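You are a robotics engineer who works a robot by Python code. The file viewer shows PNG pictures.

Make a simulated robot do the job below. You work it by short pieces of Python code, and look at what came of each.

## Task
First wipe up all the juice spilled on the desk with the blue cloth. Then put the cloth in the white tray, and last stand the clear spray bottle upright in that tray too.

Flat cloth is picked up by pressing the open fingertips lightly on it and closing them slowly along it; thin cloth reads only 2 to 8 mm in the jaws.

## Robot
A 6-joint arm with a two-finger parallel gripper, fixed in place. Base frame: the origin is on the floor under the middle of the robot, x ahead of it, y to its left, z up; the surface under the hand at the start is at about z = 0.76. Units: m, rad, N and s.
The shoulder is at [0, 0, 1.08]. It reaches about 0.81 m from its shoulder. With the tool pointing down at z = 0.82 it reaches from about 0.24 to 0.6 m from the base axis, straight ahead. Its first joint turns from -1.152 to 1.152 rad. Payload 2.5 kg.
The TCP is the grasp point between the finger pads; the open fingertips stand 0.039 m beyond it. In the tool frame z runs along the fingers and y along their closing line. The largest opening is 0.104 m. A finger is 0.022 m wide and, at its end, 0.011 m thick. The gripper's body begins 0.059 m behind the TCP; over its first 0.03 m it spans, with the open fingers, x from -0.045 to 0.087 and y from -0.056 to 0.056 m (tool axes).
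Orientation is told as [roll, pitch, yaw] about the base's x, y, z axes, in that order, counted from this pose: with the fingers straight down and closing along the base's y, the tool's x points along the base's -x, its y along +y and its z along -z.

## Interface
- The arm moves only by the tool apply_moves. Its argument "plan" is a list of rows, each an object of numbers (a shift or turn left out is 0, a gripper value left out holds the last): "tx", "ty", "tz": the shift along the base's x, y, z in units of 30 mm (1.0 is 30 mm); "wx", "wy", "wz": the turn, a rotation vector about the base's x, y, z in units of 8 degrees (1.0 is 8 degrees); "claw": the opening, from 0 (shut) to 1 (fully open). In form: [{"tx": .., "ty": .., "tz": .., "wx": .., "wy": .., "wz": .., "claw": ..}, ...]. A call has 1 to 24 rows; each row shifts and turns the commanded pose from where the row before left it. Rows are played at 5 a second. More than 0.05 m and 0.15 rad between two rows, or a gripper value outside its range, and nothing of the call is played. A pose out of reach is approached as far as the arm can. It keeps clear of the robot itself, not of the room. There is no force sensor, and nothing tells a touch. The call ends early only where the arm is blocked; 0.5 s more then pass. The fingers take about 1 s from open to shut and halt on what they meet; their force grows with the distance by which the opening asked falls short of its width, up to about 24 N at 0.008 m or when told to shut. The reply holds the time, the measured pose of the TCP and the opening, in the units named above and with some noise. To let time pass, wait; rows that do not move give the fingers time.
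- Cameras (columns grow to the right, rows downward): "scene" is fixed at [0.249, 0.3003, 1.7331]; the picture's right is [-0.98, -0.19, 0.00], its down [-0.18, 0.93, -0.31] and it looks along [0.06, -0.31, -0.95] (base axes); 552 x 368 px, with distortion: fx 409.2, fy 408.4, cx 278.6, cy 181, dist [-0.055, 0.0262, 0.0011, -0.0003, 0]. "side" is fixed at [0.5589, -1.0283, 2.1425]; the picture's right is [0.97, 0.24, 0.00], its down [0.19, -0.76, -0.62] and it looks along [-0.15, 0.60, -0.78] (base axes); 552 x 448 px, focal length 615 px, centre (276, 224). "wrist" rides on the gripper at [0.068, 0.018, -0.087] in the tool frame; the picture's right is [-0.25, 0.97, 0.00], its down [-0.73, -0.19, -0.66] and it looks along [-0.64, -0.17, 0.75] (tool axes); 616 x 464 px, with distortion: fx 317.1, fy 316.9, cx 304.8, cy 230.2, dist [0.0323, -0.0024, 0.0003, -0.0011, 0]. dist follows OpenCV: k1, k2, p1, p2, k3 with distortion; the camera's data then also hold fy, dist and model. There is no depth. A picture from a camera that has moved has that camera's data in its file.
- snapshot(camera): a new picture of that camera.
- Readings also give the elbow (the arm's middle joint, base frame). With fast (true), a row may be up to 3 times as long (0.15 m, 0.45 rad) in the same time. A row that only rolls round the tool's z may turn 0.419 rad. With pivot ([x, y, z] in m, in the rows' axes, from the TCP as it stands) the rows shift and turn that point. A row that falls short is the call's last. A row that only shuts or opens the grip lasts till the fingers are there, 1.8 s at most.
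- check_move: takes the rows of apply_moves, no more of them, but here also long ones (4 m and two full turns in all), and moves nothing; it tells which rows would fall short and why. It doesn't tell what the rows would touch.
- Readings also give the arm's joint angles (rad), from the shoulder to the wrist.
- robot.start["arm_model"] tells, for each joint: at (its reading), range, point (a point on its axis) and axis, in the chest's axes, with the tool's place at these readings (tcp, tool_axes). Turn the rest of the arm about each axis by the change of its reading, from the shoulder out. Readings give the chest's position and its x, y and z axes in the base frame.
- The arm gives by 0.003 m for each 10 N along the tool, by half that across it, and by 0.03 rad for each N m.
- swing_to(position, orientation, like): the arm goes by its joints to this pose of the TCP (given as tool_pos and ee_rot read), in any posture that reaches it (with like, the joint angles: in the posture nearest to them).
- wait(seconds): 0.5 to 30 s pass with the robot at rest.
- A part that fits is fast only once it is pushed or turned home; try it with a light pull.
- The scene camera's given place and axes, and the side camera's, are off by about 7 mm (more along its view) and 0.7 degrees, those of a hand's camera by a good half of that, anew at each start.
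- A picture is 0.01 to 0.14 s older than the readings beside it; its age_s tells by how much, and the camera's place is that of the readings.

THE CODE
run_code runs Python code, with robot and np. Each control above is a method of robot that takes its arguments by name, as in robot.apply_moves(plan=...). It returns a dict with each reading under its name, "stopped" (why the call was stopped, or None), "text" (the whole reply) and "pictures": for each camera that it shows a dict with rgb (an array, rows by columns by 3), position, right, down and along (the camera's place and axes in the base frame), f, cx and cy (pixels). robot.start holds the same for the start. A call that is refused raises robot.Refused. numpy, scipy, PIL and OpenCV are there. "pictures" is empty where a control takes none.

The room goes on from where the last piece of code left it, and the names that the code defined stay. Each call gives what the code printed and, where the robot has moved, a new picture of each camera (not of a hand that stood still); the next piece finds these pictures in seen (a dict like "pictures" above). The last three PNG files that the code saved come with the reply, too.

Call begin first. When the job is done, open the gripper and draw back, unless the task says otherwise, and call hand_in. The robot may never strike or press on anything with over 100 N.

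Request:
begin()

```text
The code runs in /workdir/runs/start0.
time_s: 0.0
tool_pos: [0.3123, 0.147, 1.0329]
ee_rot: [0.001, 0.0, -0.001]
width: 0.1037
joint angles: [-0.442, 0.283, 0.0, 1.969, -0.279, 1.04, 0.162]
elbow: [0.1089, 0.0492, 1.3888]
chest position: [0.0, 0.0004, 1.0799]
chest axes: [[1.0, 0.0, 0.0], [0.0, 1.0, 0.0], [0.0, 0.0, 1.0]]
at 0 s; pictures: scene, wrist, side
```

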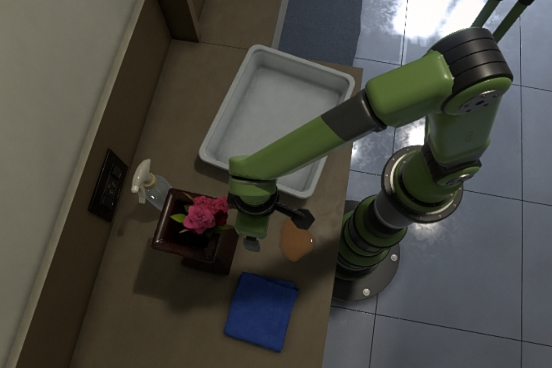

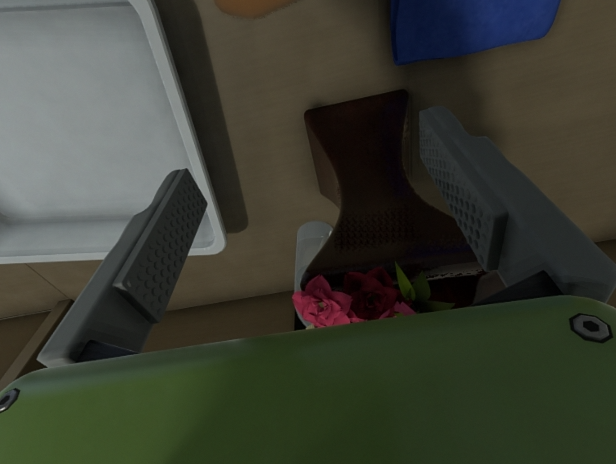

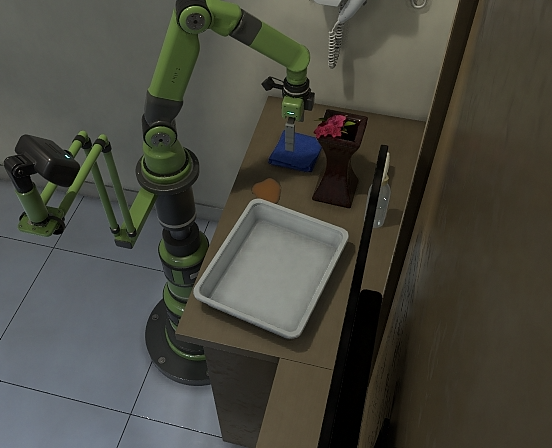

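```python
import numpy as np, cv2
from PIL import Image
s=robot.start
for k,v in s.items():
    if k!='pictures': print(k, v)
for k,p in s['pictures'].items():
    print(k,{a:b for a,b in p.items() if a!='rgb'})
def big(p,name,box=None,sc=3,gamma=0.7):
    im=p['rgb']
    if box: im=im[box[1]:box[3],box[0]:box[2]]
    im=(255*(im/255.)**gamma).astype(np.uint8)
    im=cv2.resize(im,None,fx=sc,fy=sc,interpolation=cv2.INTER_CUBIC)
    Image.fromarray(im).save(name)
big(s['pictures']['scene'],'a.png',(60,20,400,368),3)
big(s['pictures']['side'],'b.png',(160,70,460,380),3)
```

```text
stopped None
text time_s: 0.0
tool_pos: [0.3123, 0.147, 1.0329]
ee_rot: [0.001, 0.0, -0.001]
width: 0.1037
joint angles: [-0.442, 0.283, 0.0, 1.969, -0.279, 1.04, 0.162]
elbow: [0.1089, 0.0492, 1.3888]
chest position: [0.0, 0.0004, 1.0799]
chest axes: [[1.0, 0.0, 0.0], [0.0, 1.0, 0.0], [0.0, 0.0, 1.0]]
time_s 0.0
tool_pos [0.3123, 0.147, 1.0329]
ee_rot [0.001, 0.0, -0.001]
width 0.1037
joint angles [-0.442, 0.283, 0.0, 1.969, -0.279, 1.04, 0.162]
elbow [0.1089, 0.0492, 1.3888]
chest position [0.0, 0.0004, 1.0799]
chest axes [[1.0, 0.0, 0.0], [0.0, 1.0, 0.0], [0.0, 0.0, 1.0]]
arm_model {'at': [-0.44139, 0.28292, 0.0, 1.96856, -0.27855, 1.04074, 0.16144], 'range': [[-1.11701, 1.11701], [-1.46608, 2.05949], [0.0, 0.0], [0.03491, 2.56563], [-2.86234, 2.86234], [-2.86234, 2.86234], [-3.00197, 3.00197]], 'point': [[0.0, 0.0, -0.115], [0.0, 0.0, 0.0], [0.025, 0.0118, 0.0951], [0.107, 0.0506, 0.3093], [0.1833, 0.0866, 0.2761], [0.3123, 0.1475, 0.1606], [0.3123, 0.1476, 0.0966]], 'axis': [[0.0, 0.0, -1.0], [-0.4271, 0.9042, 0.0], [0.0, 0.0, 0.0], [-0.4271, 0.9042, 0.0], [0.7027, 0.332, -0.6293], [-0.1396, 0.8548, -0.4998], [-0.0002, 0.0004, -1.0]], 'slides': [False, False, False, False, False, False, False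], 'tcp': [0.3123, 0.1476, -0.0479], 'tool_axes': [[-1.0, -0.0003, 0.0002], [-0.0003, 1.0, 0.0004], [-0.0002, 0.0004, -1.0]]}
scene {'position': array([0.249 , 0.3003, 1.7331]), 'right': array([-0.9825, -0.1865,  0.    ]), 'down': array([-0.1771,  0.9329, -0.3137]), 'along': array([ 0.0585, -0.3082, -0.9495]), 'f': 409.2, 'cx': 278.6, 'cy': 181.0, 'fy': 408.4, 'dist': array([-0.055 ,  0.0262,  0.0011, -0.0003,  0.    ]), 'model': 'radial', 'age_s': 0.03}
wrist {'position': array([0.2448, 0.1655, 1.1183]), 'right': array([2.528e-01, 9.675e-01, 1.000e-04]), 'down': array([ 0.7299, -0.1908,  0.6563]), 'along': array([ 0.6351, -0.1658, -0.7544]), 'f': 317.1, 'cx': 304.8, 'cy': 230.2, 'fy': 316.9, 'dist': array([ 0.0323, -0.0024,  0.0003, -0.0011,  0.    ]), 'model': 'radial', 'age_s': 0.026}
side {'position': array([ 0.5589, -1.0283,  2.1425]), 'right': array([0.9705, 0.241 , 0.    ]), 'down': array([ 0.1889, -0.7607, -0.621 ]), 'along': array([-0.1497,  0.6027, -0.7838]), 'f': 615.4, 'cx': 276.0, 'cy': 224.0, 'age_s': 0.048}
at 0 s; pictures: a.png, b.png
```

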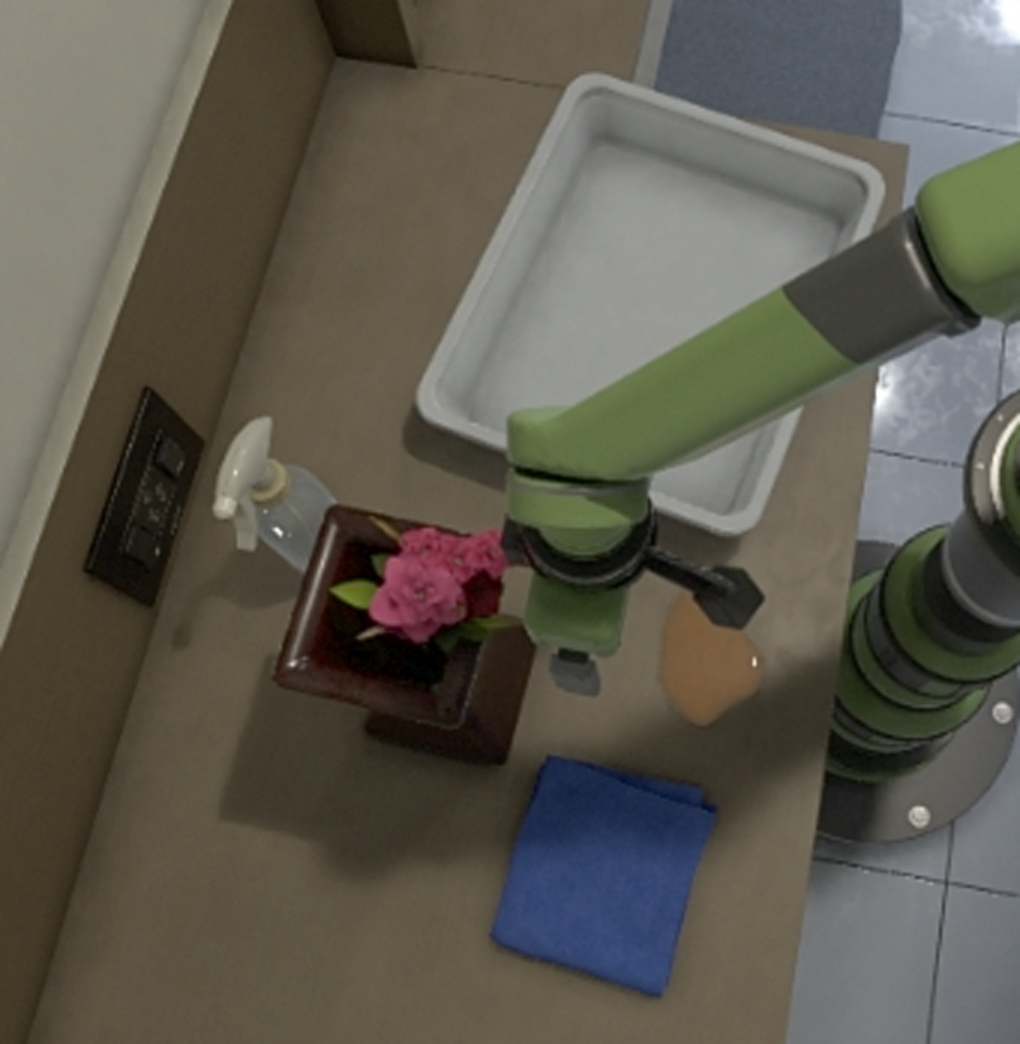

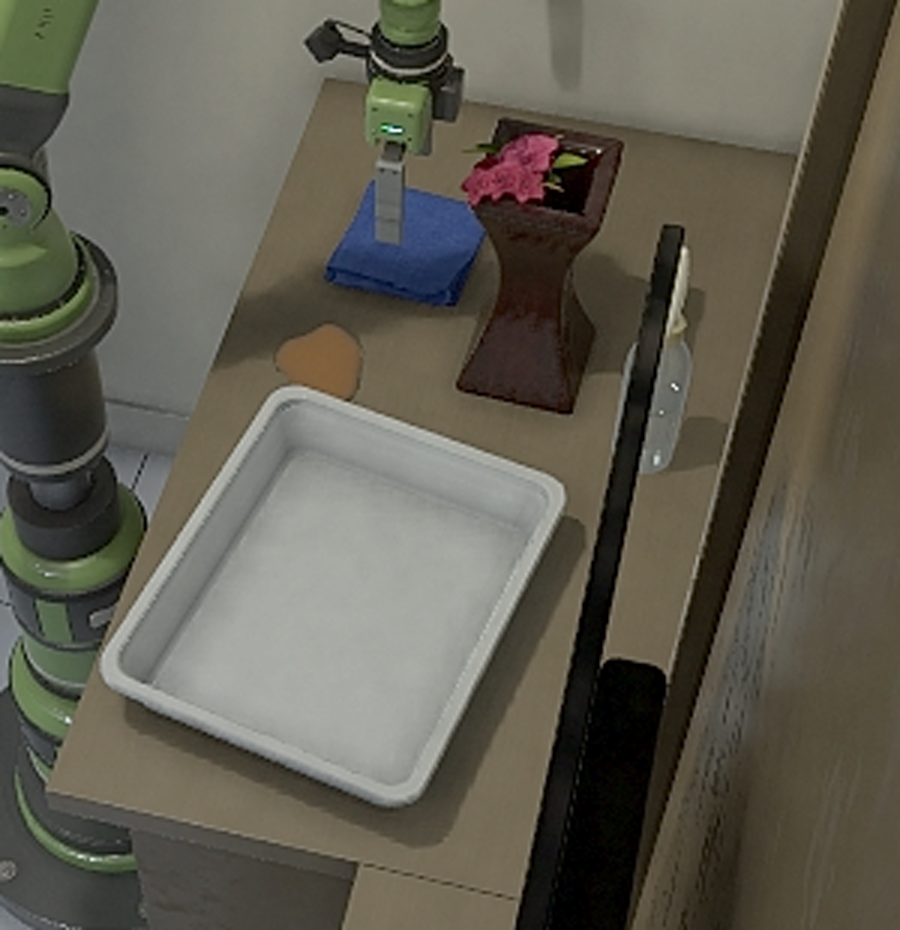

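```python
from scipy.spatial.transform import Rotation as Rot
def Kd(p):
    K=np.array([[p['f'],0,p['cx']],[0,p.get('fy',p['f']),p['cy']],[0,0,1.]])
    d=np.array(p.get('dist',np.zeros(5)),float)
    return K,d
def Rc(p): return np.array([p['right'],p['down'],p['along']],float)
def ray(p,uv):
    K,d=Kd(p)
    n=cv2.undistortPoints(np.array([[uv]],float),K,d)[0,0]
    v=Rc(p).T@np.array([n[0],n[1],1.]); return np.array(p['position'],float),v/np.linalg.norm(v)
def onz(p,uv,z=0.76):
    o,v=ray(p,uv); return o+v*(z-o[2])/v[2]
def proj(p,X):
    K,d=Kd(p); X=np.atleast_2d(X).astype(float)
    c=(X-p['position'])@Rc(p).T
    return cv2.projectPoints(c,np.zeros(3),np.zeros(3),K,d)[0][:,0]
def tri(*obs):
    A=np.zeros((3,3));b=np.zeros(3);rs=[]
    for p,uv in obs:
        o,v=ray(p,uv);M=np.eye(3)-np.outer(v,v);A+=M;b+=M@o;rs.append((M,o))
    X=np.linalg.solve(A,b)
    return X.round(4),[round(float(np.linalg.norm(M@(X-o))),4) for M,o in rs]
np.set_printoptions(precision=4,suppress=True,linewidth=150)
S0=s['pictures']['scene'];D0=s['pictures']['side'];W0=s['pictures']['wrist']
sc=lambda x,y:(60+(x+.5)/3-.5,20+(y+.5)/3-.5)
sd=lambda x,y:(160+(x+.5)/3-.5,70+(y+.5)/3-.5)
print('cloth')
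for q in [(548,758),(716,806),(660,994),(493,938)]: print(onz(S0,sc(*q),0.77))
print(tri((S0,sc(548,758)),(D0,sd(455,303))), tri((S0,sc(716,806)),(D0,sd(327,275))), tri((S0,sc(660,994)),(D0,sd(373,183))))
print('spill')
for q in [(660,660),(705,725),(760,670),(690,595)]: print(onz(S0,sc(*q)))
for q in [(277,360),(325,324),(362,360),(355,400)]: print(onz(D0,sd(*q)))
print('tray')
print(tri((S0,sc(585,75)),(D0,sd(405,803))),tri((S0,sc(882,180)),(D0,sd(102,675))),tri((S0,sc(742,530)),(D0,sd(285,388))),tri((S0,sc(418,410)),(D0,sd(563,487))))
print('vase top')
print(tri((S0,sc(330,508)),(D0,sd(600,228))),tri((S0,sc(277,682)),(D0,sd(622,140))),tri((S0,sc(462,725)),(D0,sd(500,120))))
print('vase base')
for q in [(457,387),(572,412),(595,335)]: print(onz(D0,sd(*q)))
for q in [(365,733),(503,763)]: print(onz(S0,sc(*q)))
print('desk corner',tri((S0,sc(908,146)),(D0,sd(48,793))))
print('bottle collar',tri((S0,sc(268,480)),(D0,sd(672,325))))
print('nozzle',tri((S0,sc(225,508)),(D0,sd(683,250))))
print('bottle base',onz(D0,sd(645,460)))
print('back edge',onz(S0,sc(335,57)),onz(S0,sc(35,1035)))
print('front edge',onz(S0,sc(908,146)),onz(S0,sc(787,1040)))
```

```text
cloth
[0.3492 0.2224 0.77  ]
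[0.2157 0.2338 0.77  ]
[0.2326 0.3738 0.77  ]
[0.3614 0.3589 0.77  ]
(array([0.351 , 0.2259, 0.7992]), [0.005, 0.005]) (array([0.2192, 0.2362, 0.7968]), [0.0027, 0.0027]) (array([0.2351, 0.3717, 0.8033]), [0.002, 0.002])
spill
[0.2788 0.1295 0.76  ]
[0.2345 0.1735 0.76  ]
[0.1991 0.1226 0.76  ]
[0.2648 0.0727 0.76  ]
[0.1933 0.1449 0.76  ]
[0.2278 0.2038 0.76  ]
[0.2758 0.1654 0.76  ]
[0.2815 0.1128 0.76  ]
tray
(array([ 0.435 , -0.3465,  0.8395]), [0.0002, 0.0002]) (array([ 0.167 , -0.2913,  0.8381]), [0.0013, 0.0013]) (array([0.2337, 0.0373, 0.8497]), [0.0003, 0.0003]) (array([ 0.4999, -0.0125,  0.8455]), [0.0022, 0.0022])
vase top
(array([0.488 , 0.1248, 1.03  ]), [0.0054, 0.0054]) (array([0.4891, 0.2331, 1.0353]), [0.0061, 0.0061]) (array([0.3789, 0.2363, 1.0337]), [0.0055, 0.0055])
vase base
[0.3753 0.1534 0.76  ]
[0.4909 0.1489 0.76  ]
[0.4964 0.2549 0.76  ]
[0.4957 0.2299 0.76  ]
[0.3839 0.2319 0.76  ]
desk corner (array([ 0.1416, -0.3744,  0.7738]), [0.002, 0.002])
bottle collar (array([0.5614, 0.0957, 0.9568]), [0.0078, 0.0078])
nozzle (array([0.5595, 0.1328, 1.0122]), [0.0065, 0.0065])
bottle base [0.5688 0.1066 0.76  ]
back edge [ 0.691  -0.3812  0.76  ] [0.6803 0.4919 0.76  ]
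front edge [ 0.1421 -0.3835  0.76  ] [0.1351 0.3886 0.76  ]
at 0 s; pictures: none, as the robot has not moved
```

```python
R0=np.diag([-1.,1,-1])
def Rof(rpy): return Rot.from_euler('xyz',rpy).as_matrix()@R0
def rpy_of(R): return Rot.from_matrix(R@R0).as_euler('xyz')
def Rd(r=0,p=0,y=0): return Rof(np.radians([r,p,y]))
cmd={'p':np.array(s['tool_pos']),'R':Rof([0,0,0])}
last=s
def rows_to(p0,Ra,p1,Rb,step=0.03,ang=0.12,claw=None,n=None):
    d=np.array(p1,float)-p0; w=Rot.from_matrix(Rb@Ra.T).as_rotvec()
    if n is None: n=max(1,int(np.ceil(np.linalg.norm(d)/step-1e-6)),int(np.ceil(np.linalg.norm(w)/ang-1e-6)))
    r=dict(zip(['tx','ty','tz'],map(float,d/n/0.03)));r.update(zip(['wx','wy','wz'],map(float,np.degrees(w)/n/8)))
    if claw is not None: r['claw']=float(claw)
    return [dict(r) for _ in range(n)]
def rep(r):
    print('t',r['time_s'],'pos',r['tool_pos'],'rpy',np.degrees(r['ee_rot']).round(1),'w',r['width'],'q',r['joint angles'],'stopped',r['stopped'])
def play(rows,**kw):
    global last
    for i in range(0,len(rows),24):
        r=robot.apply_moves(plan=rows[i:i+24],**kw); last=r
        if r['stopped']:
            print(r['text']); cmd['p']=np.array(r['tool_pos']);cmd['R']=Rof(r['ee_rot']);return False
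    return True
def path(wps,step=0.03,ang=0.12,quiet=False):
    p,R=cmd['p'],cmd['R'];rows=[]
    for w in wps:
        p1=np.array(w[0],float);R1=w[1] if len(w)>1 and w[1] is not None else R
        rows+=rows_to(p,R,p1,R1,step,ang);p,R=p1,R1
    ok=play(rows)
    if ok: cmd['p'],cmd['R']=p,R
    if not quiet or not ok: rep(last)
    return ok
def go(p,R=None,step=0.03,ang=0.12,quiet=False): return path([(p,R)],step,ang,quiet)
def chk(wps):
    p,R=cmd['p'],cmd['R'];rows=[]
    for w in wps:
        p1=np.array(w[0],float);R1=w[1] if len(w)>1 and w[1] is not None else R
        rows+=rows_to(p,R,p1,R1,n=1);p,R=p1,R1
    r=robot.check_move(plan=rows);print(r['text']);return r
log=[]
def snap(cams=('scene','side','wrist')):
    o={}
    for c in cams:
        r=robot.snapshot(camera=c);o[c]=r['pictures'][c]
    o['pos']=np.array(last['tool_pos']);o['rot']=np.array(last['ee_rot']);o['w']=last['width']
    log.append(o);return o
chk([((0.24,0.147,1.05),Rd()),((0.20,0.17,1.05),Rd(0,15,30))])
```

```text
every row is in reach
at 0 s; pictures: scene, wrist, side
```

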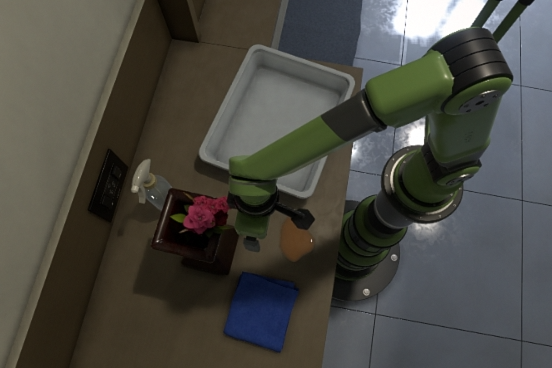

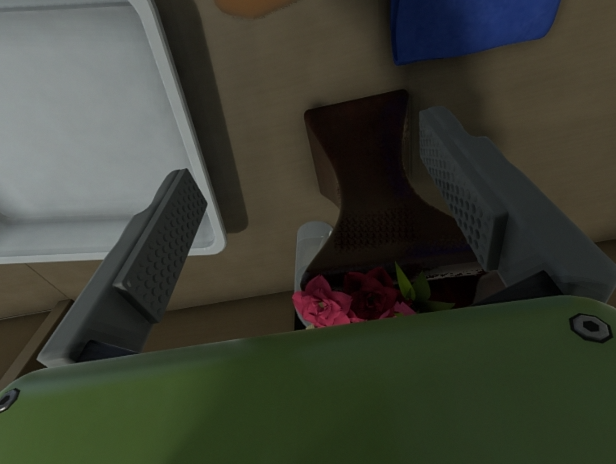

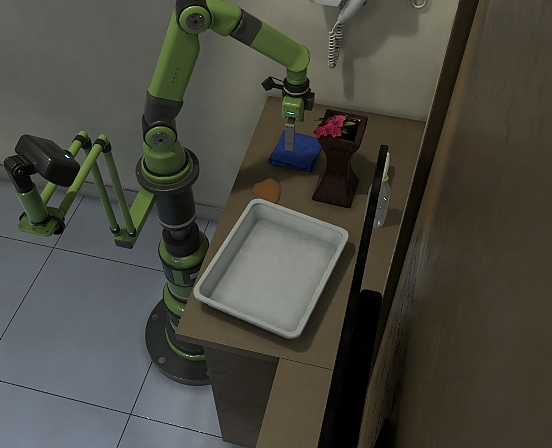

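```python
path([((0.25,0.16,1.035),Rd()),((0.21,0.22,1.0),Rd(0,20,0))])
A=snap()
```

```text
t 1.8 pos [0.2088, 0.2217, 0.9986] rpy [ 0.1 20.   0.1] w 0.1037 q [-0.67, 0.4, 0.0, 1.991, -0.091, 1.225, 0.175] stopped None
at 2 s; pictures: scene, wrist, side
```

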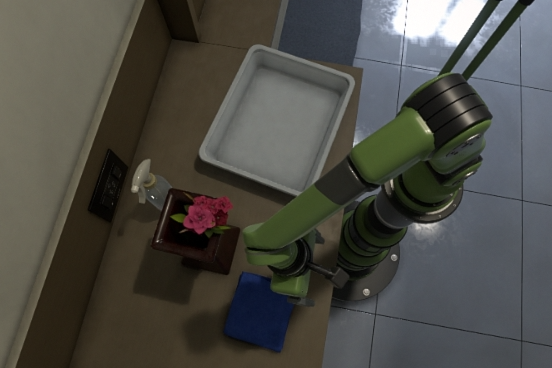

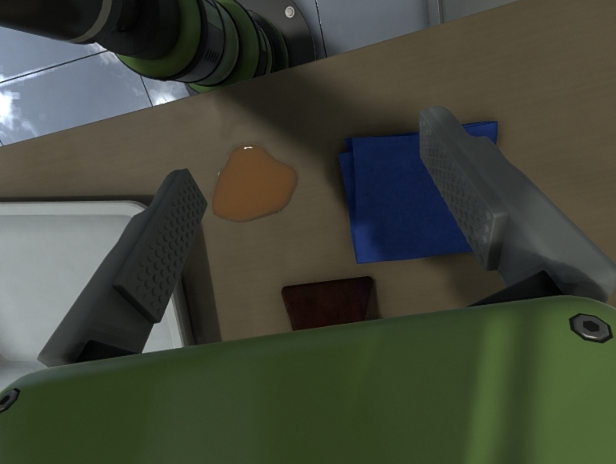

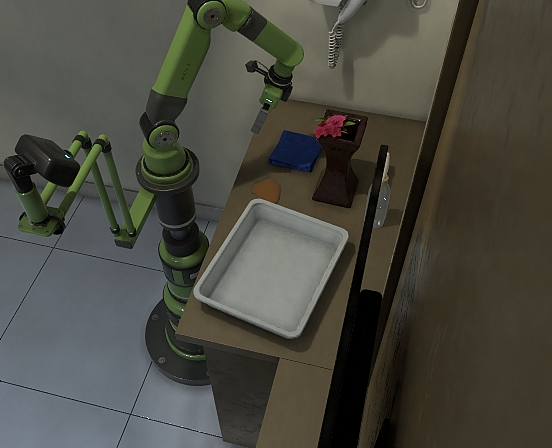

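```python
go((0.21,0.31,0.90),Rd(0,15,0))
B=snap()
big(A['wrist'],'a.png',(180,80,540,340),3)
big(B['wrist'],'b.png',None,2)
```

```text
t 3.2 pos [0.209, 0.3111, 0.897] rpy [ 0.1 14.9 -0.1] w 0.1037 q [-0.869, 0.717, 0.0, 1.854, 0.056, 0.887, 0.41] stopped None
at 3 s; pictures: scene, wrist, side, a.png, b.png
```

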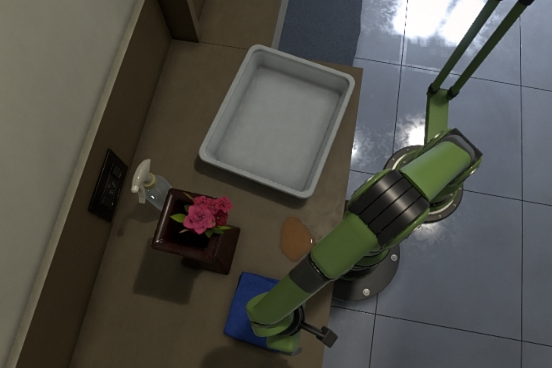

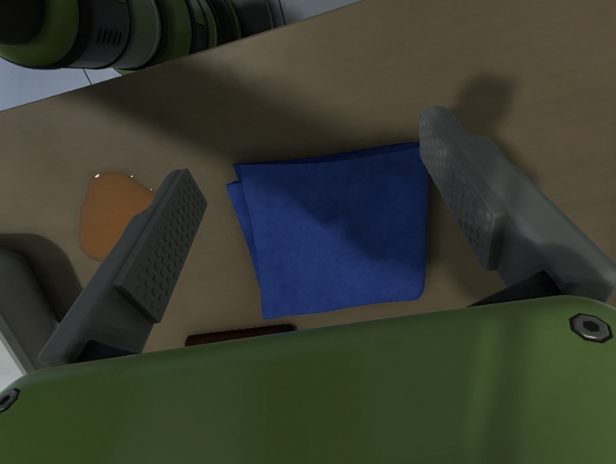

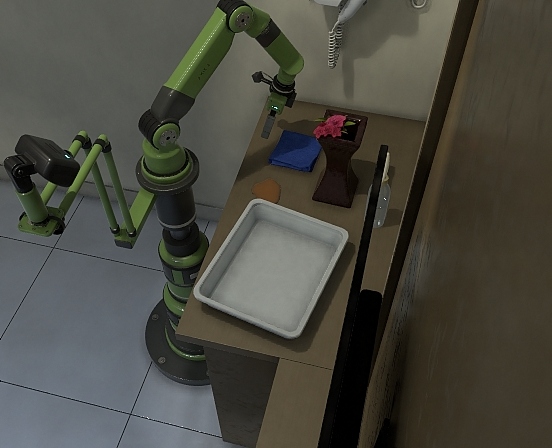

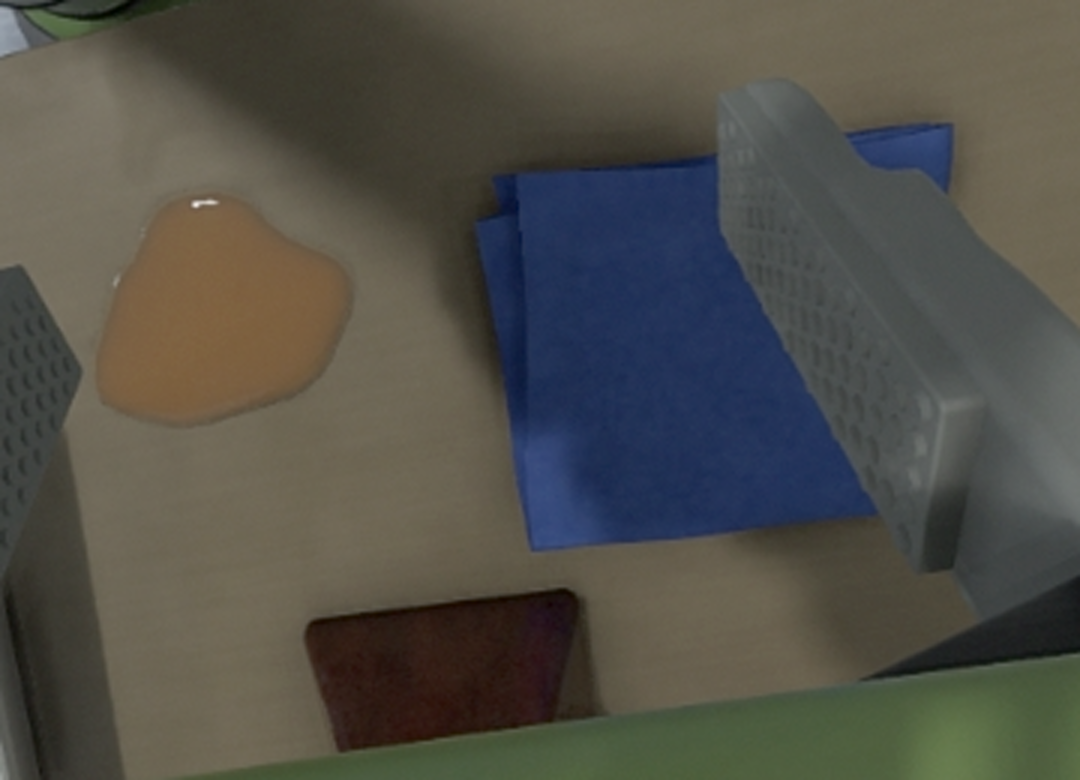

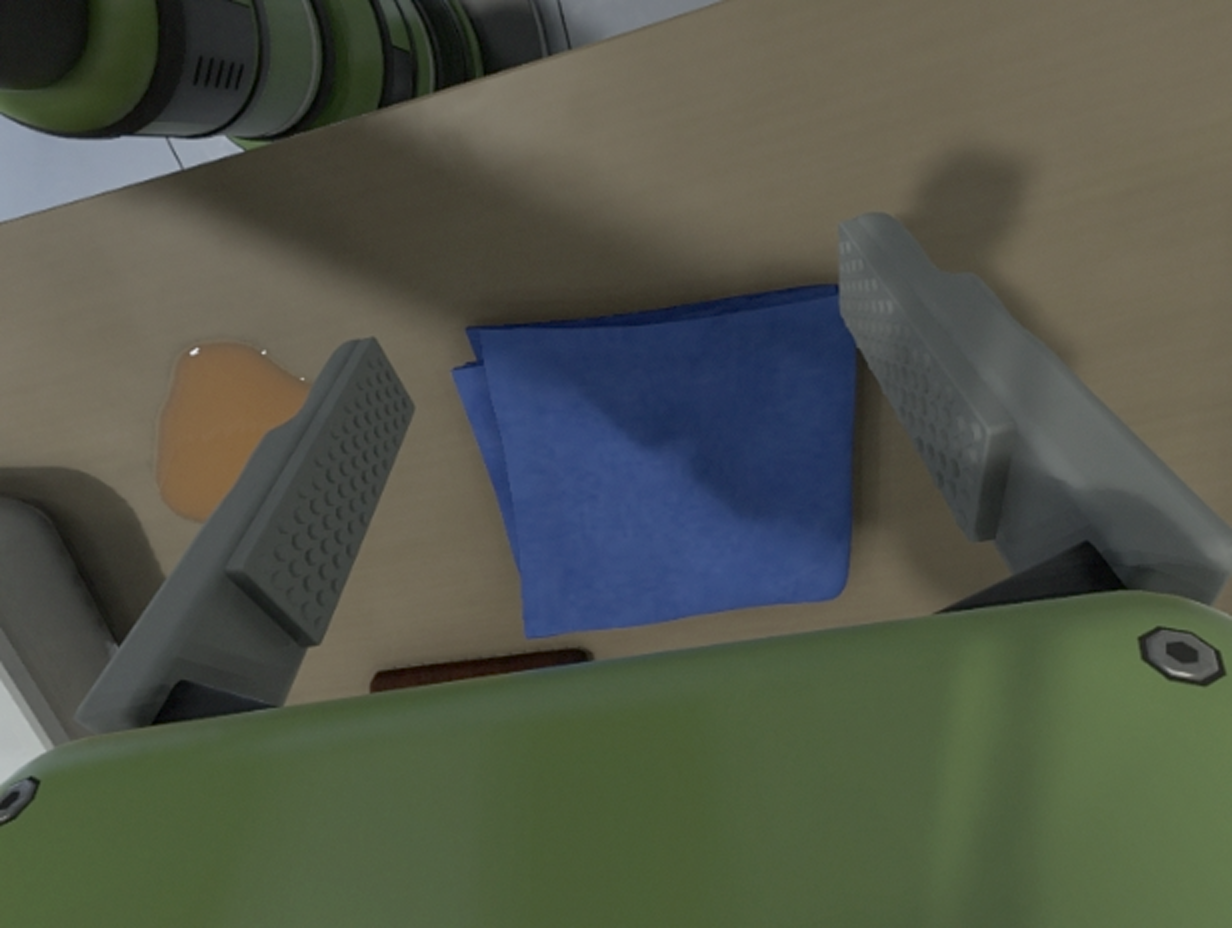

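```python
wa=lambda x,y:(180+(x+.5)/3-.5,80+(y+.5)/3-.5)
wb=lambda x,y:((x+.5)/2-.5,(y+.5)/2-.5)
WA,WB=A['wrist'],B['wrist']
print('c1',tri((WA,wa(532,550)),(WB,wb(526,638)),(W0,(395,65))))
print('c1',tri((WA,wa(532,550)),(WB,wb(526,638))))
print('c2 top',tri((WA,wa(517,174)),(WB,wb(480,330))))
print('c2 2nd',tri((WA,wa(494,176)),(WB,wb(467,327))))
print('c2 low',tri((WA,wa(476,222)),(WB,wb(452,370))))
print('c3',tri((W0,(548,34)),(WB,wb(843,595))))
print('vase',tri((WA,wa(576,592)),(WB,wb(590,652)),(W0,(407,91))))
print('vase',tri((WA,wa(306,624)),(WB,wb(371,676)),(W0,(305,111))))
for z in (0.76,0.77):
  print([onz(WA,wa(*q),z)[:2] for q in [(200,192),(352,295),(300,392),(185,427),(98,390),(120,280)]])
  print([onz(WB,wb(*q),z)[:2] for q in [(222,343),(195,520),(158,480)]])
print(onz(WA,wa(952,124),.775))
print('edge',onz(WA,(0,146)),onz(WA,(540,0)),onz(WB,wb(0,222)),onz(WB,wb(720,0)))
big(B['side'],'a.png',(240,100,360,220),8)
```

```text
c1 (array([0.3453, 0.23  , 0.7808]), [0.0026, 0.0014, 0.0016])
c1 (array([0.3396, 0.2322, 0.7884]), [0.0006, 0.0006])
c2 top (array([0.2099, 0.2518, 0.7678]), [0.0007, 0.0007])
c2 2nd (array([0.2095, 0.2442, 0.759 ]), [0.0009, 0.0009])
c2 low (array([0.2225, 0.2353, 0.7668]), [0.0007, 0.0007])
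c3 (array([0.3614, 0.3705, 0.7667]), [0.0009, 0.0009])
vase (array([0.3838, 0.2454, 0.7519]), [0.0016, 0.0007, 0.001])
vase (array([0.3727, 0.1317, 0.7593]), [0.0012, 0.0018, 0.0019])
[array([0.1923, 0.1424]), array([0.2397, 0.1863]), array([0.2717, 0.1577]), array([0.2762, 0.1094]), array([0.2545, 0.0805]), array([0.2157, 0.1034])]
[array([0.1921, 0.1463]), array([0.2644, 0.0901]), array([0.2419, 0.085 ])]
[array([0.1918, 0.1453]), array([0.2378, 0.1879]), array([0.2689, 0.1601]), array([0.2732, 0.1133]), array([0.2522, 0.0852]), array([0.2145, 0.1074])]
[array([0.1909, 0.1539]), array([0.2602, 0.1001]), array([0.2386, 0.0953])]
[0.2261 0.3834 0.775 ]
edge [ 0.1344 -0.1293  0.76  ] [0.1386 0.4241 0.76  ] [0.1326 0.0897 0.76  ] [0.1325 0.3559 0.76  ]
at 3 s; pictures: a.png
```

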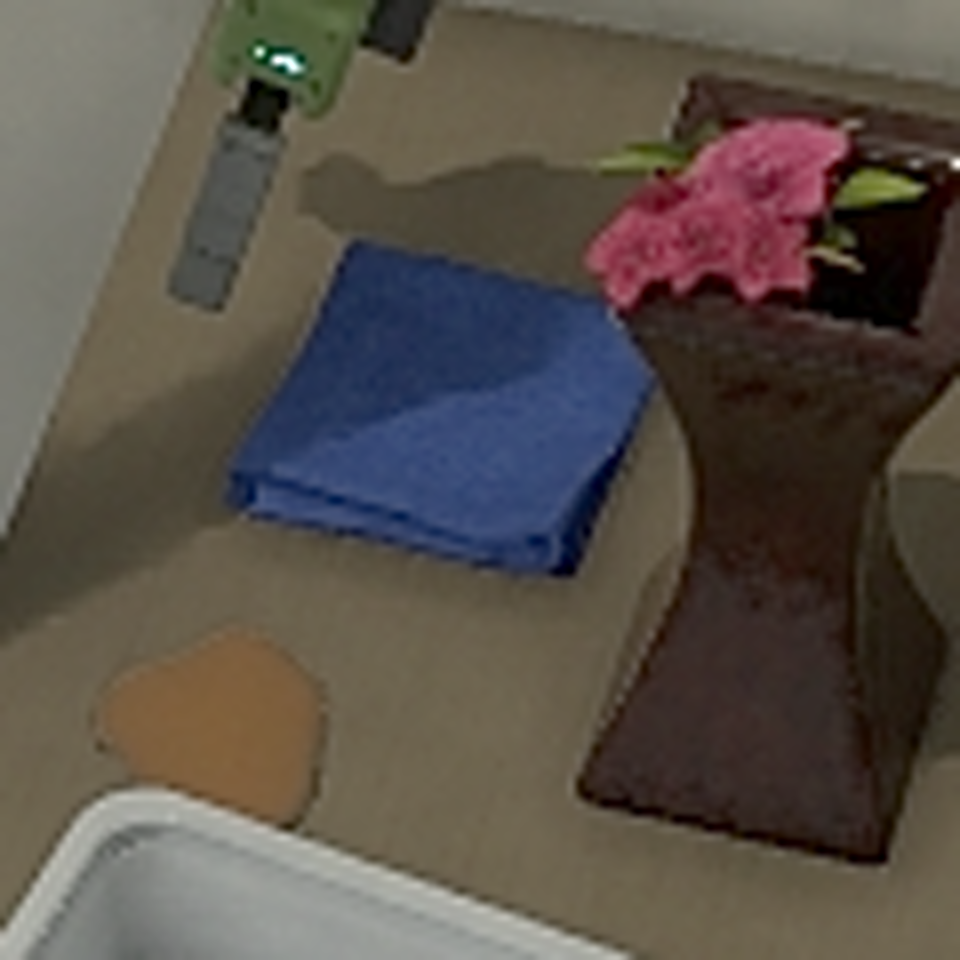

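```python
Rw=Rd(0,0,-7)
chk([((0.288,0.307,0.86),Rw),((0.288,0.307,0.80),Rw),((0.235,0.2,0.80),Rw),((0.235,0.09,0.80),Rw),((0.2,0.13,0.80),Rw),((0.2,0.09,0.80),Rw)])
go((0.288,0.307,0.86),Rw)
play([{'claw':0.72}]);r=robot.wait(seconds=0.5);last=r;rep(r)
C=snap()
print(proj(C['wrist'],[[0.288,0.307,0.78],[0.288,0.307,0.76]]))
```

```text
every row is in reach
t 4.3 pos [0.2871, 0.3101, 0.8581] rpy [ 0.2  0.2 -7.2] w 0.1037 q [-0.82, 0.824, 0.0, 1.78, -0.152, 0.623, 0.78] stopped None
t 5.6 pos [0.2868, 0.3094, 0.858] rpy [ 0.2  0.1 -7.1] w 0.0749 q [-0.822, 0.822, 0.0, 1.784, -0.152, 0.62, 0.78] stopped None
[[301.3769 133.7284]
 [301.539  119.1711]]
at 6 s; pictures: scene, wrist, side
```

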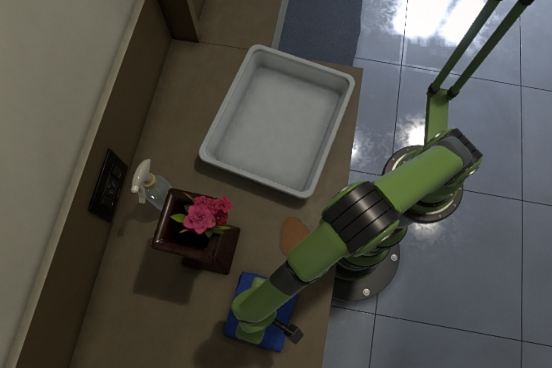

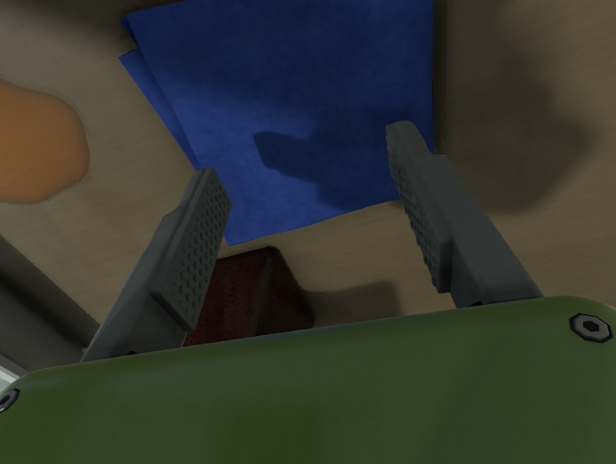

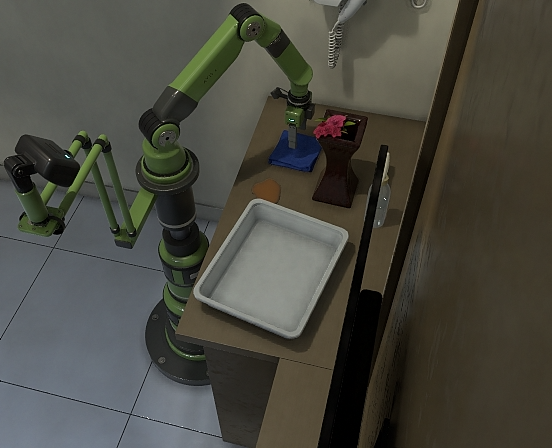

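```python
WC=C['wrist']
print('c1',tri((WA,wa(532,550)),(WB,wb(526,638)),(WC,(228,245)),(W0,(395,65))))
print('c2',tri((WA,wa(517,174)),(WB,wb(480,330)),(WC,(126,16))))
print('c2 low',tri((WA,wa(476,222)),(WB,wb(452,370)),(WC,(119,58))))
print('vase',tri((WA,wa(576,592)),(WB,wb(590,652)),(W0,(407,91)),(WC,(277,247))))
cmd['p']=np.array([0.287,0.3095,0.858])
for z in [0.84,0.828,0.822,0.818,0.814]:
    go((0.287,0.3095,z),quiet=True);print(z,last['tool_pos'],last['ee_rot'])
```

```text
c1 (array([0.3445, 0.2297, 0.7821]), [0.0027, 0.0007, 0.001, 0.002])
c2 (array([0.2108, 0.2513, 0.7665]), [0.0007, 0.0013, 0.0014])
c2 low (array([0.2233, 0.2349, 0.7655]), [0.0006, 0.0012, 0.0012])
vase (array([0.3841, 0.2455, 0.7517]), [0.0017, 0.0007, 0.0009, 0.0004])
0.84 [0.2879, 0.3108, 0.8404] [0.003, 0.002, -0.125]
0.828 [0.2867, 0.3089, 0.829] [0.003, 0.002, -0.124]
0.822 [0.2873, 0.3076, 0.8234] [0.001, 0.002, -0.124]
0.818 [0.2859, 0.308, 0.8197] [0.001, 0.002, -0.124]
0.814 [0.2873, 0.307, 0.8147] [0.003, 0.002, -0.124]
at 9 s; pictures: scene, wrist, side
```

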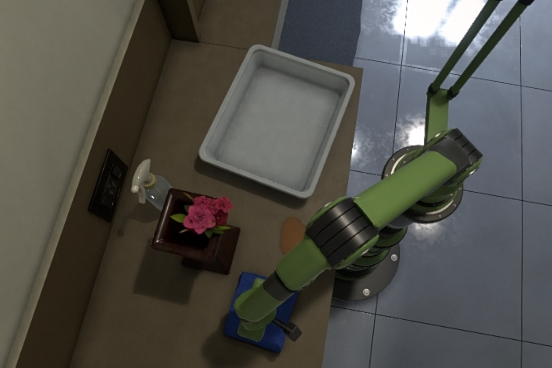

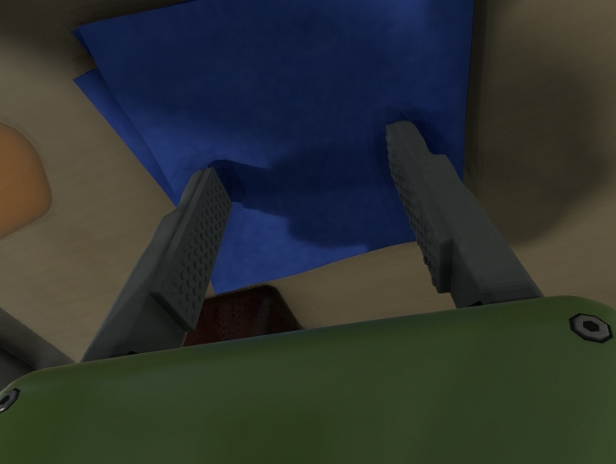

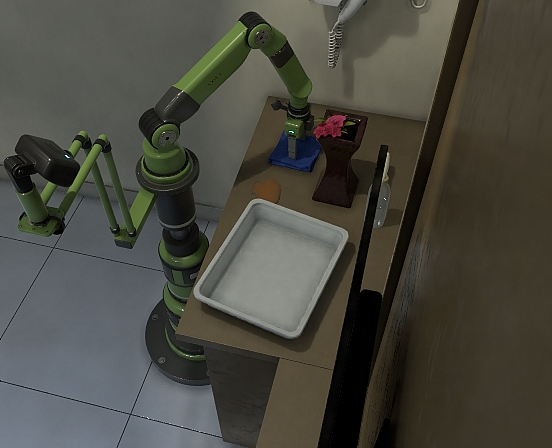

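```python
def meas(n=4):
    global last
    P=[]
    for i in range(n):
        r=robot.snapshot(camera='side')
        if 'tool_pos' not in r: r=robot.wait(seconds=0.5)
        P.append(r['tool_pos']);last=r
    return np.mean(P,0)
print(0.814,meas())
for z in [0.811,0.808,0.805,0.802]:
    go((0.287,0.3095,z),quiet=True);m=meas();print(z,m,m[2]-z,last['ee_rot'])
    if m[2]-z>0.0035: break
```

```text
0.814 [0.2872 0.3069 0.8147]
0.811 [0.2874 0.308  0.8126] 0.001574999999999993 [0.003, 0.002, -0.124]
0.808 [0.2887 0.3077 0.8083] 0.0002750000000000252 [0.003, 0.002, -0.124]
0.805 [0.2868 0.3075 0.806 ] 0.0010000000000000009 [0.003, 0.002, -0.124]
0.802 [0.2876 0.307  0.8042] 0.0021999999999999797 [0.003, 0.002, -0.124]
at 21 s; pictures: scene, wrist, side
```

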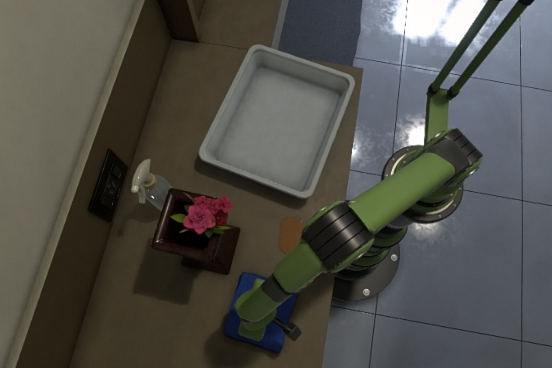

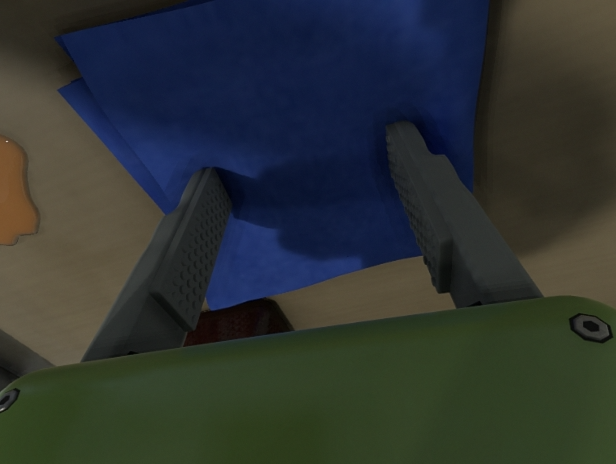

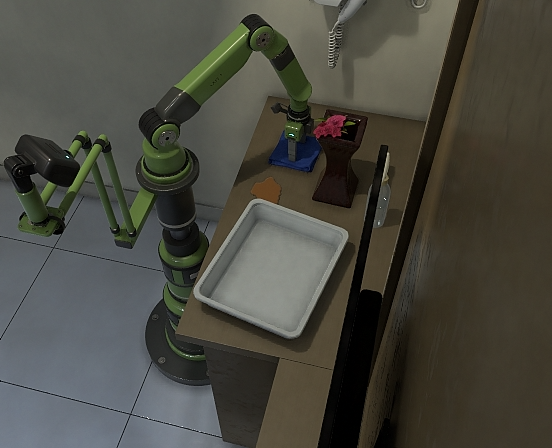

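```python
go((0.287,0.3095,0.800),quiet=True);m=meas(2);print(m)
play([{'claw':float(c)} for c in np.linspace(0.68,0.0,18)]+[{},{}]);rep(last)
D=snap()
big(D['side'],'a.png',(230,110,350,230),8)
```

```text
[0.2876 0.3082 0.8016]
t 66.6 pos [0.2878, 0.3076, 0.8005] rpy [ 0.2  0.1 -7.2] w 0.0122 q [-0.817, 0.962, 0.0, 1.763, -0.112, 0.476, 0.812] stopped None
at 67 s; pictures: scene, wrist, side, a.png
```

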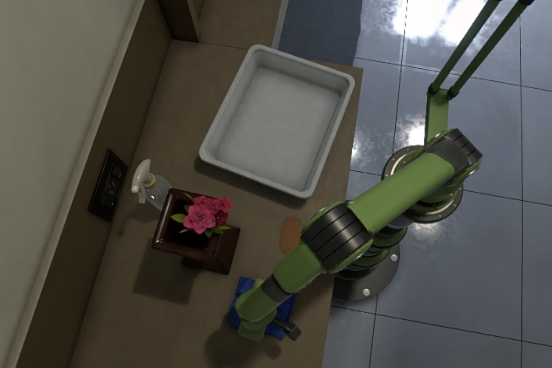

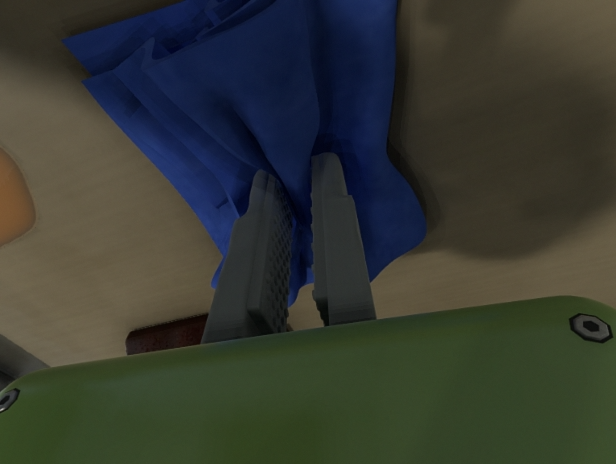

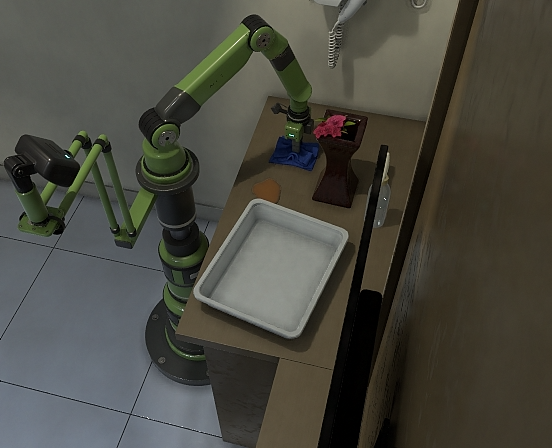

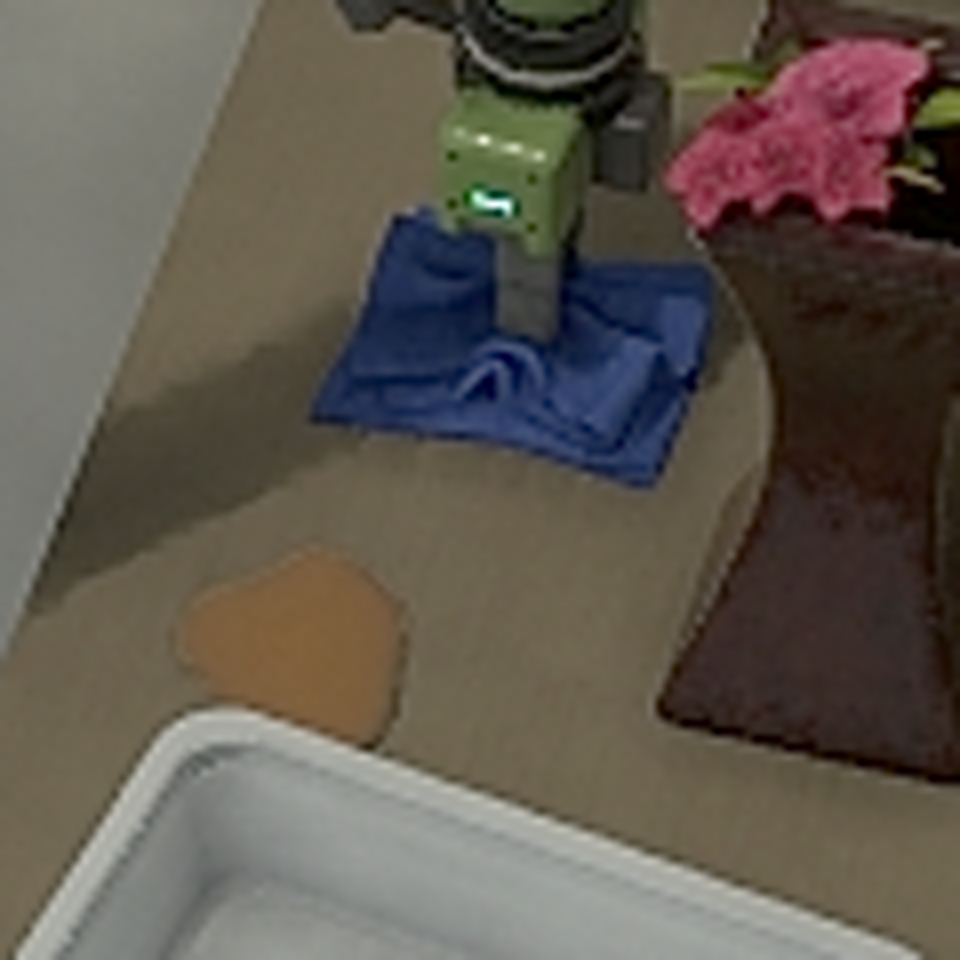

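```python
go((0.28,0.3095,0.835),step=0.01)
D=snap()
big(D['side'],'a.png',(230,110,350,230),8)
```

```text
t 67.9 pos [0.2817, 0.3071, 0.8356] rpy [ 0.2  0.1 -7.2] w 0.0122 q [-0.827, 0.867, 0.0, 1.805, -0.129, 0.541, 0.806] stopped None
at 68 s; pictures: scene, wrist, side, a.png
```

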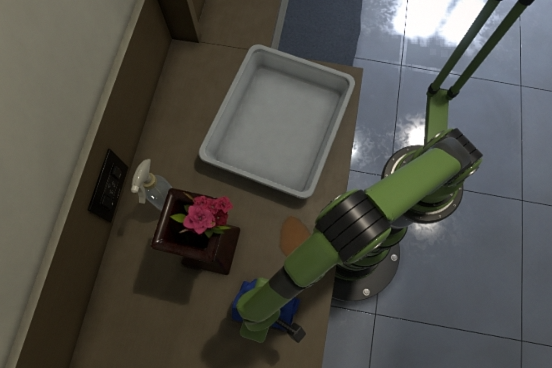

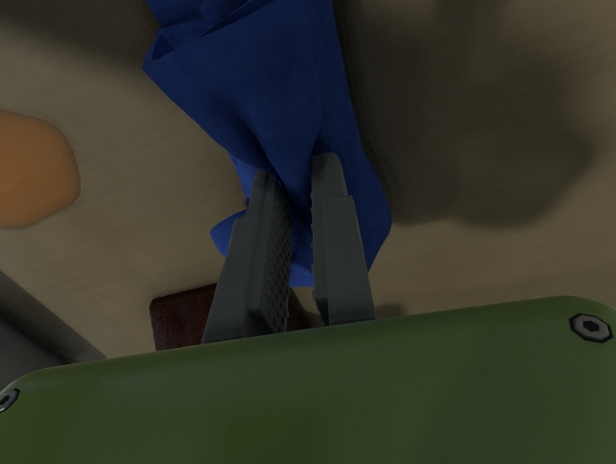

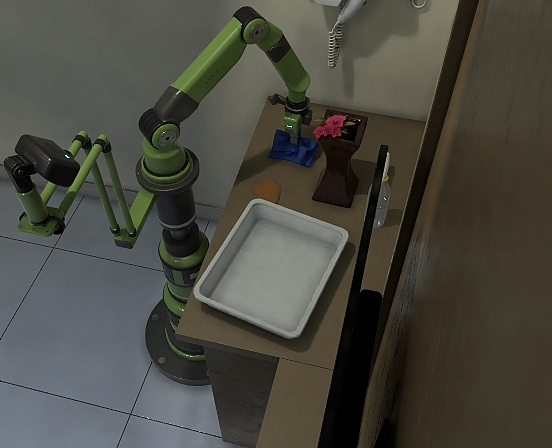

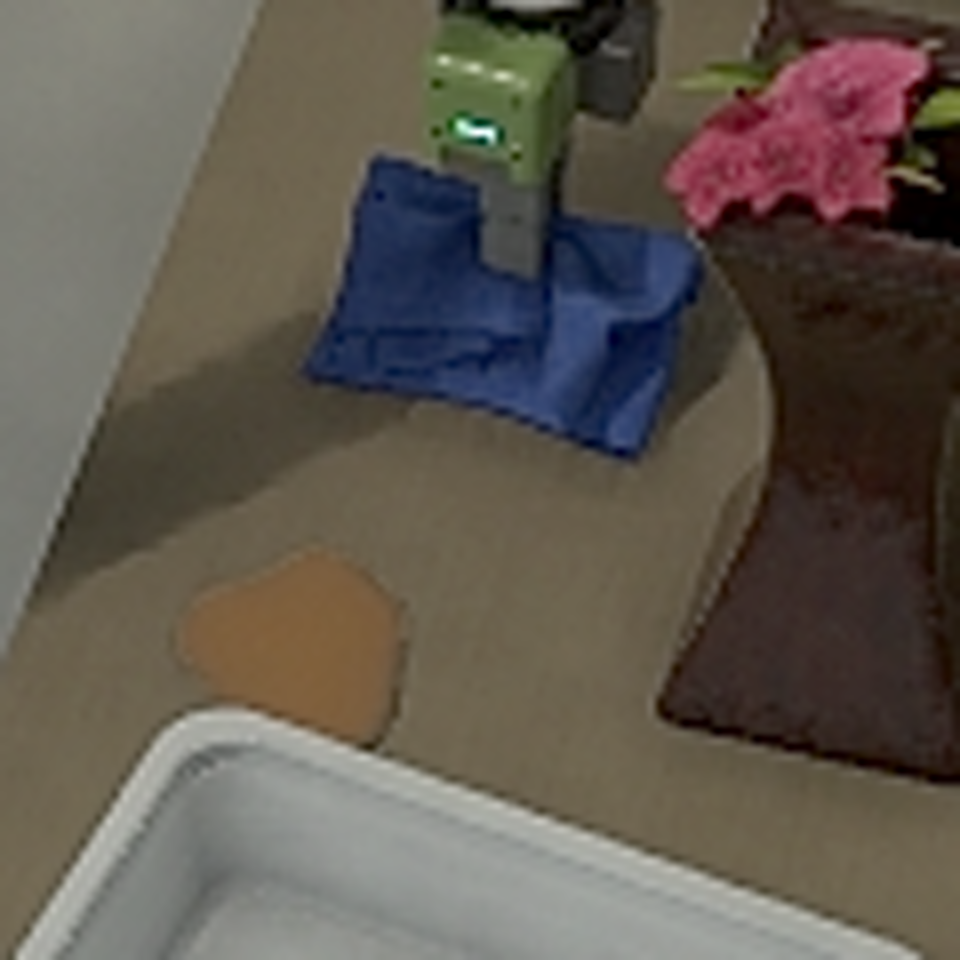

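```python
go((0.24,0.28,0.835),step=0.015,quiet=True)
go((0.238,0.265,0.806),step=0.008)
go((0.237,0.19,0.804),step=0.008)
D=snap()
big(D['side'],'a.png',(230,110,350,230),8)
```

```text
t 70.7 pos [0.2381, 0.2628, 0.8081] rpy [ 0.1 -0.1 -7.1] w 0.0122 q [-0.834, 0.866, 0.0, 2.053, -0.072, 0.258, 0.901] stopped None
t 73.2 pos [0.239, 0.187, 0.805] rpy [ 0.2 -0.2 -7.1] w 0.0122 q [-0.668, 0.833, 0.0, 2.26, -0.042, 0.052, 0.808] stopped None
at 73 s; pictures: scene, wrist, side, a.png
```

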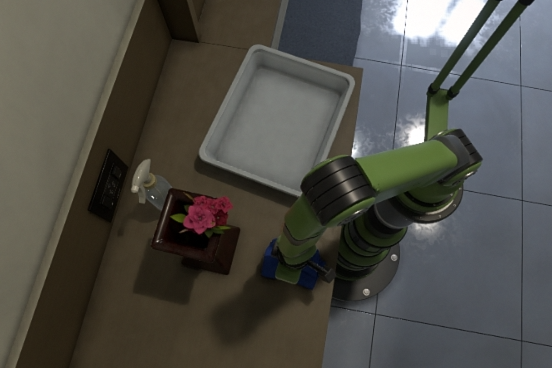

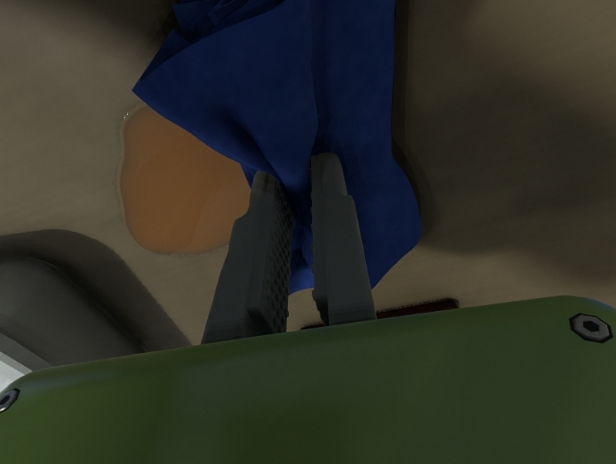

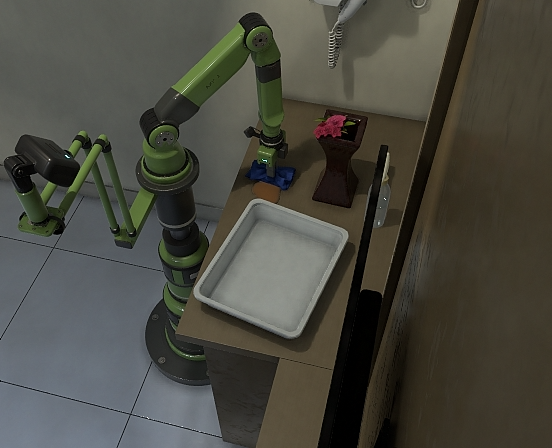

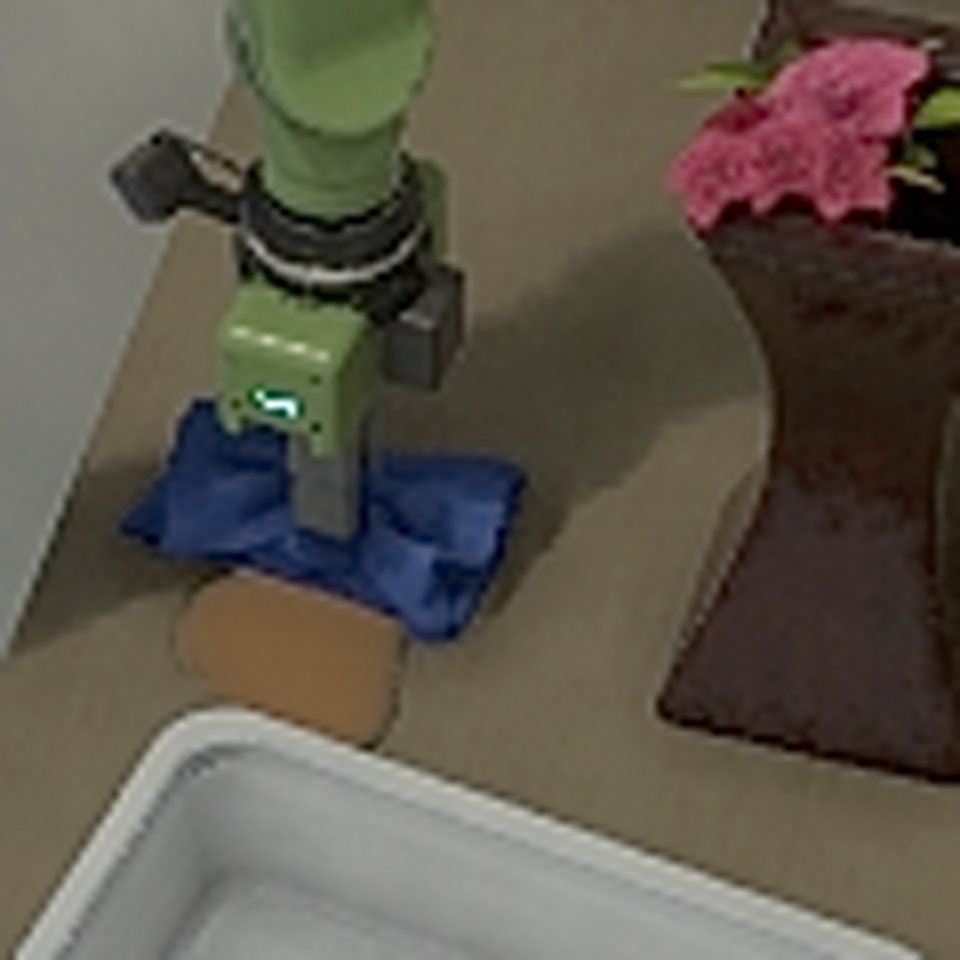

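```python
go((0.236,0.135,0.802),step=0.005)
D=snap()
big(D['side'],'a.png',(230,130,350,250),8)
```

```text
t 76.0 pos [0.2365, 0.133, 0.8029] rpy [ 0.2 -0.2 -7. ] w 0.0122 q [-0.511, 0.827, 0.0, 2.381, 0.026, -0.08, 0.648] stopped None
at 76 s; pictures: scene, wrist, side, a.png
```

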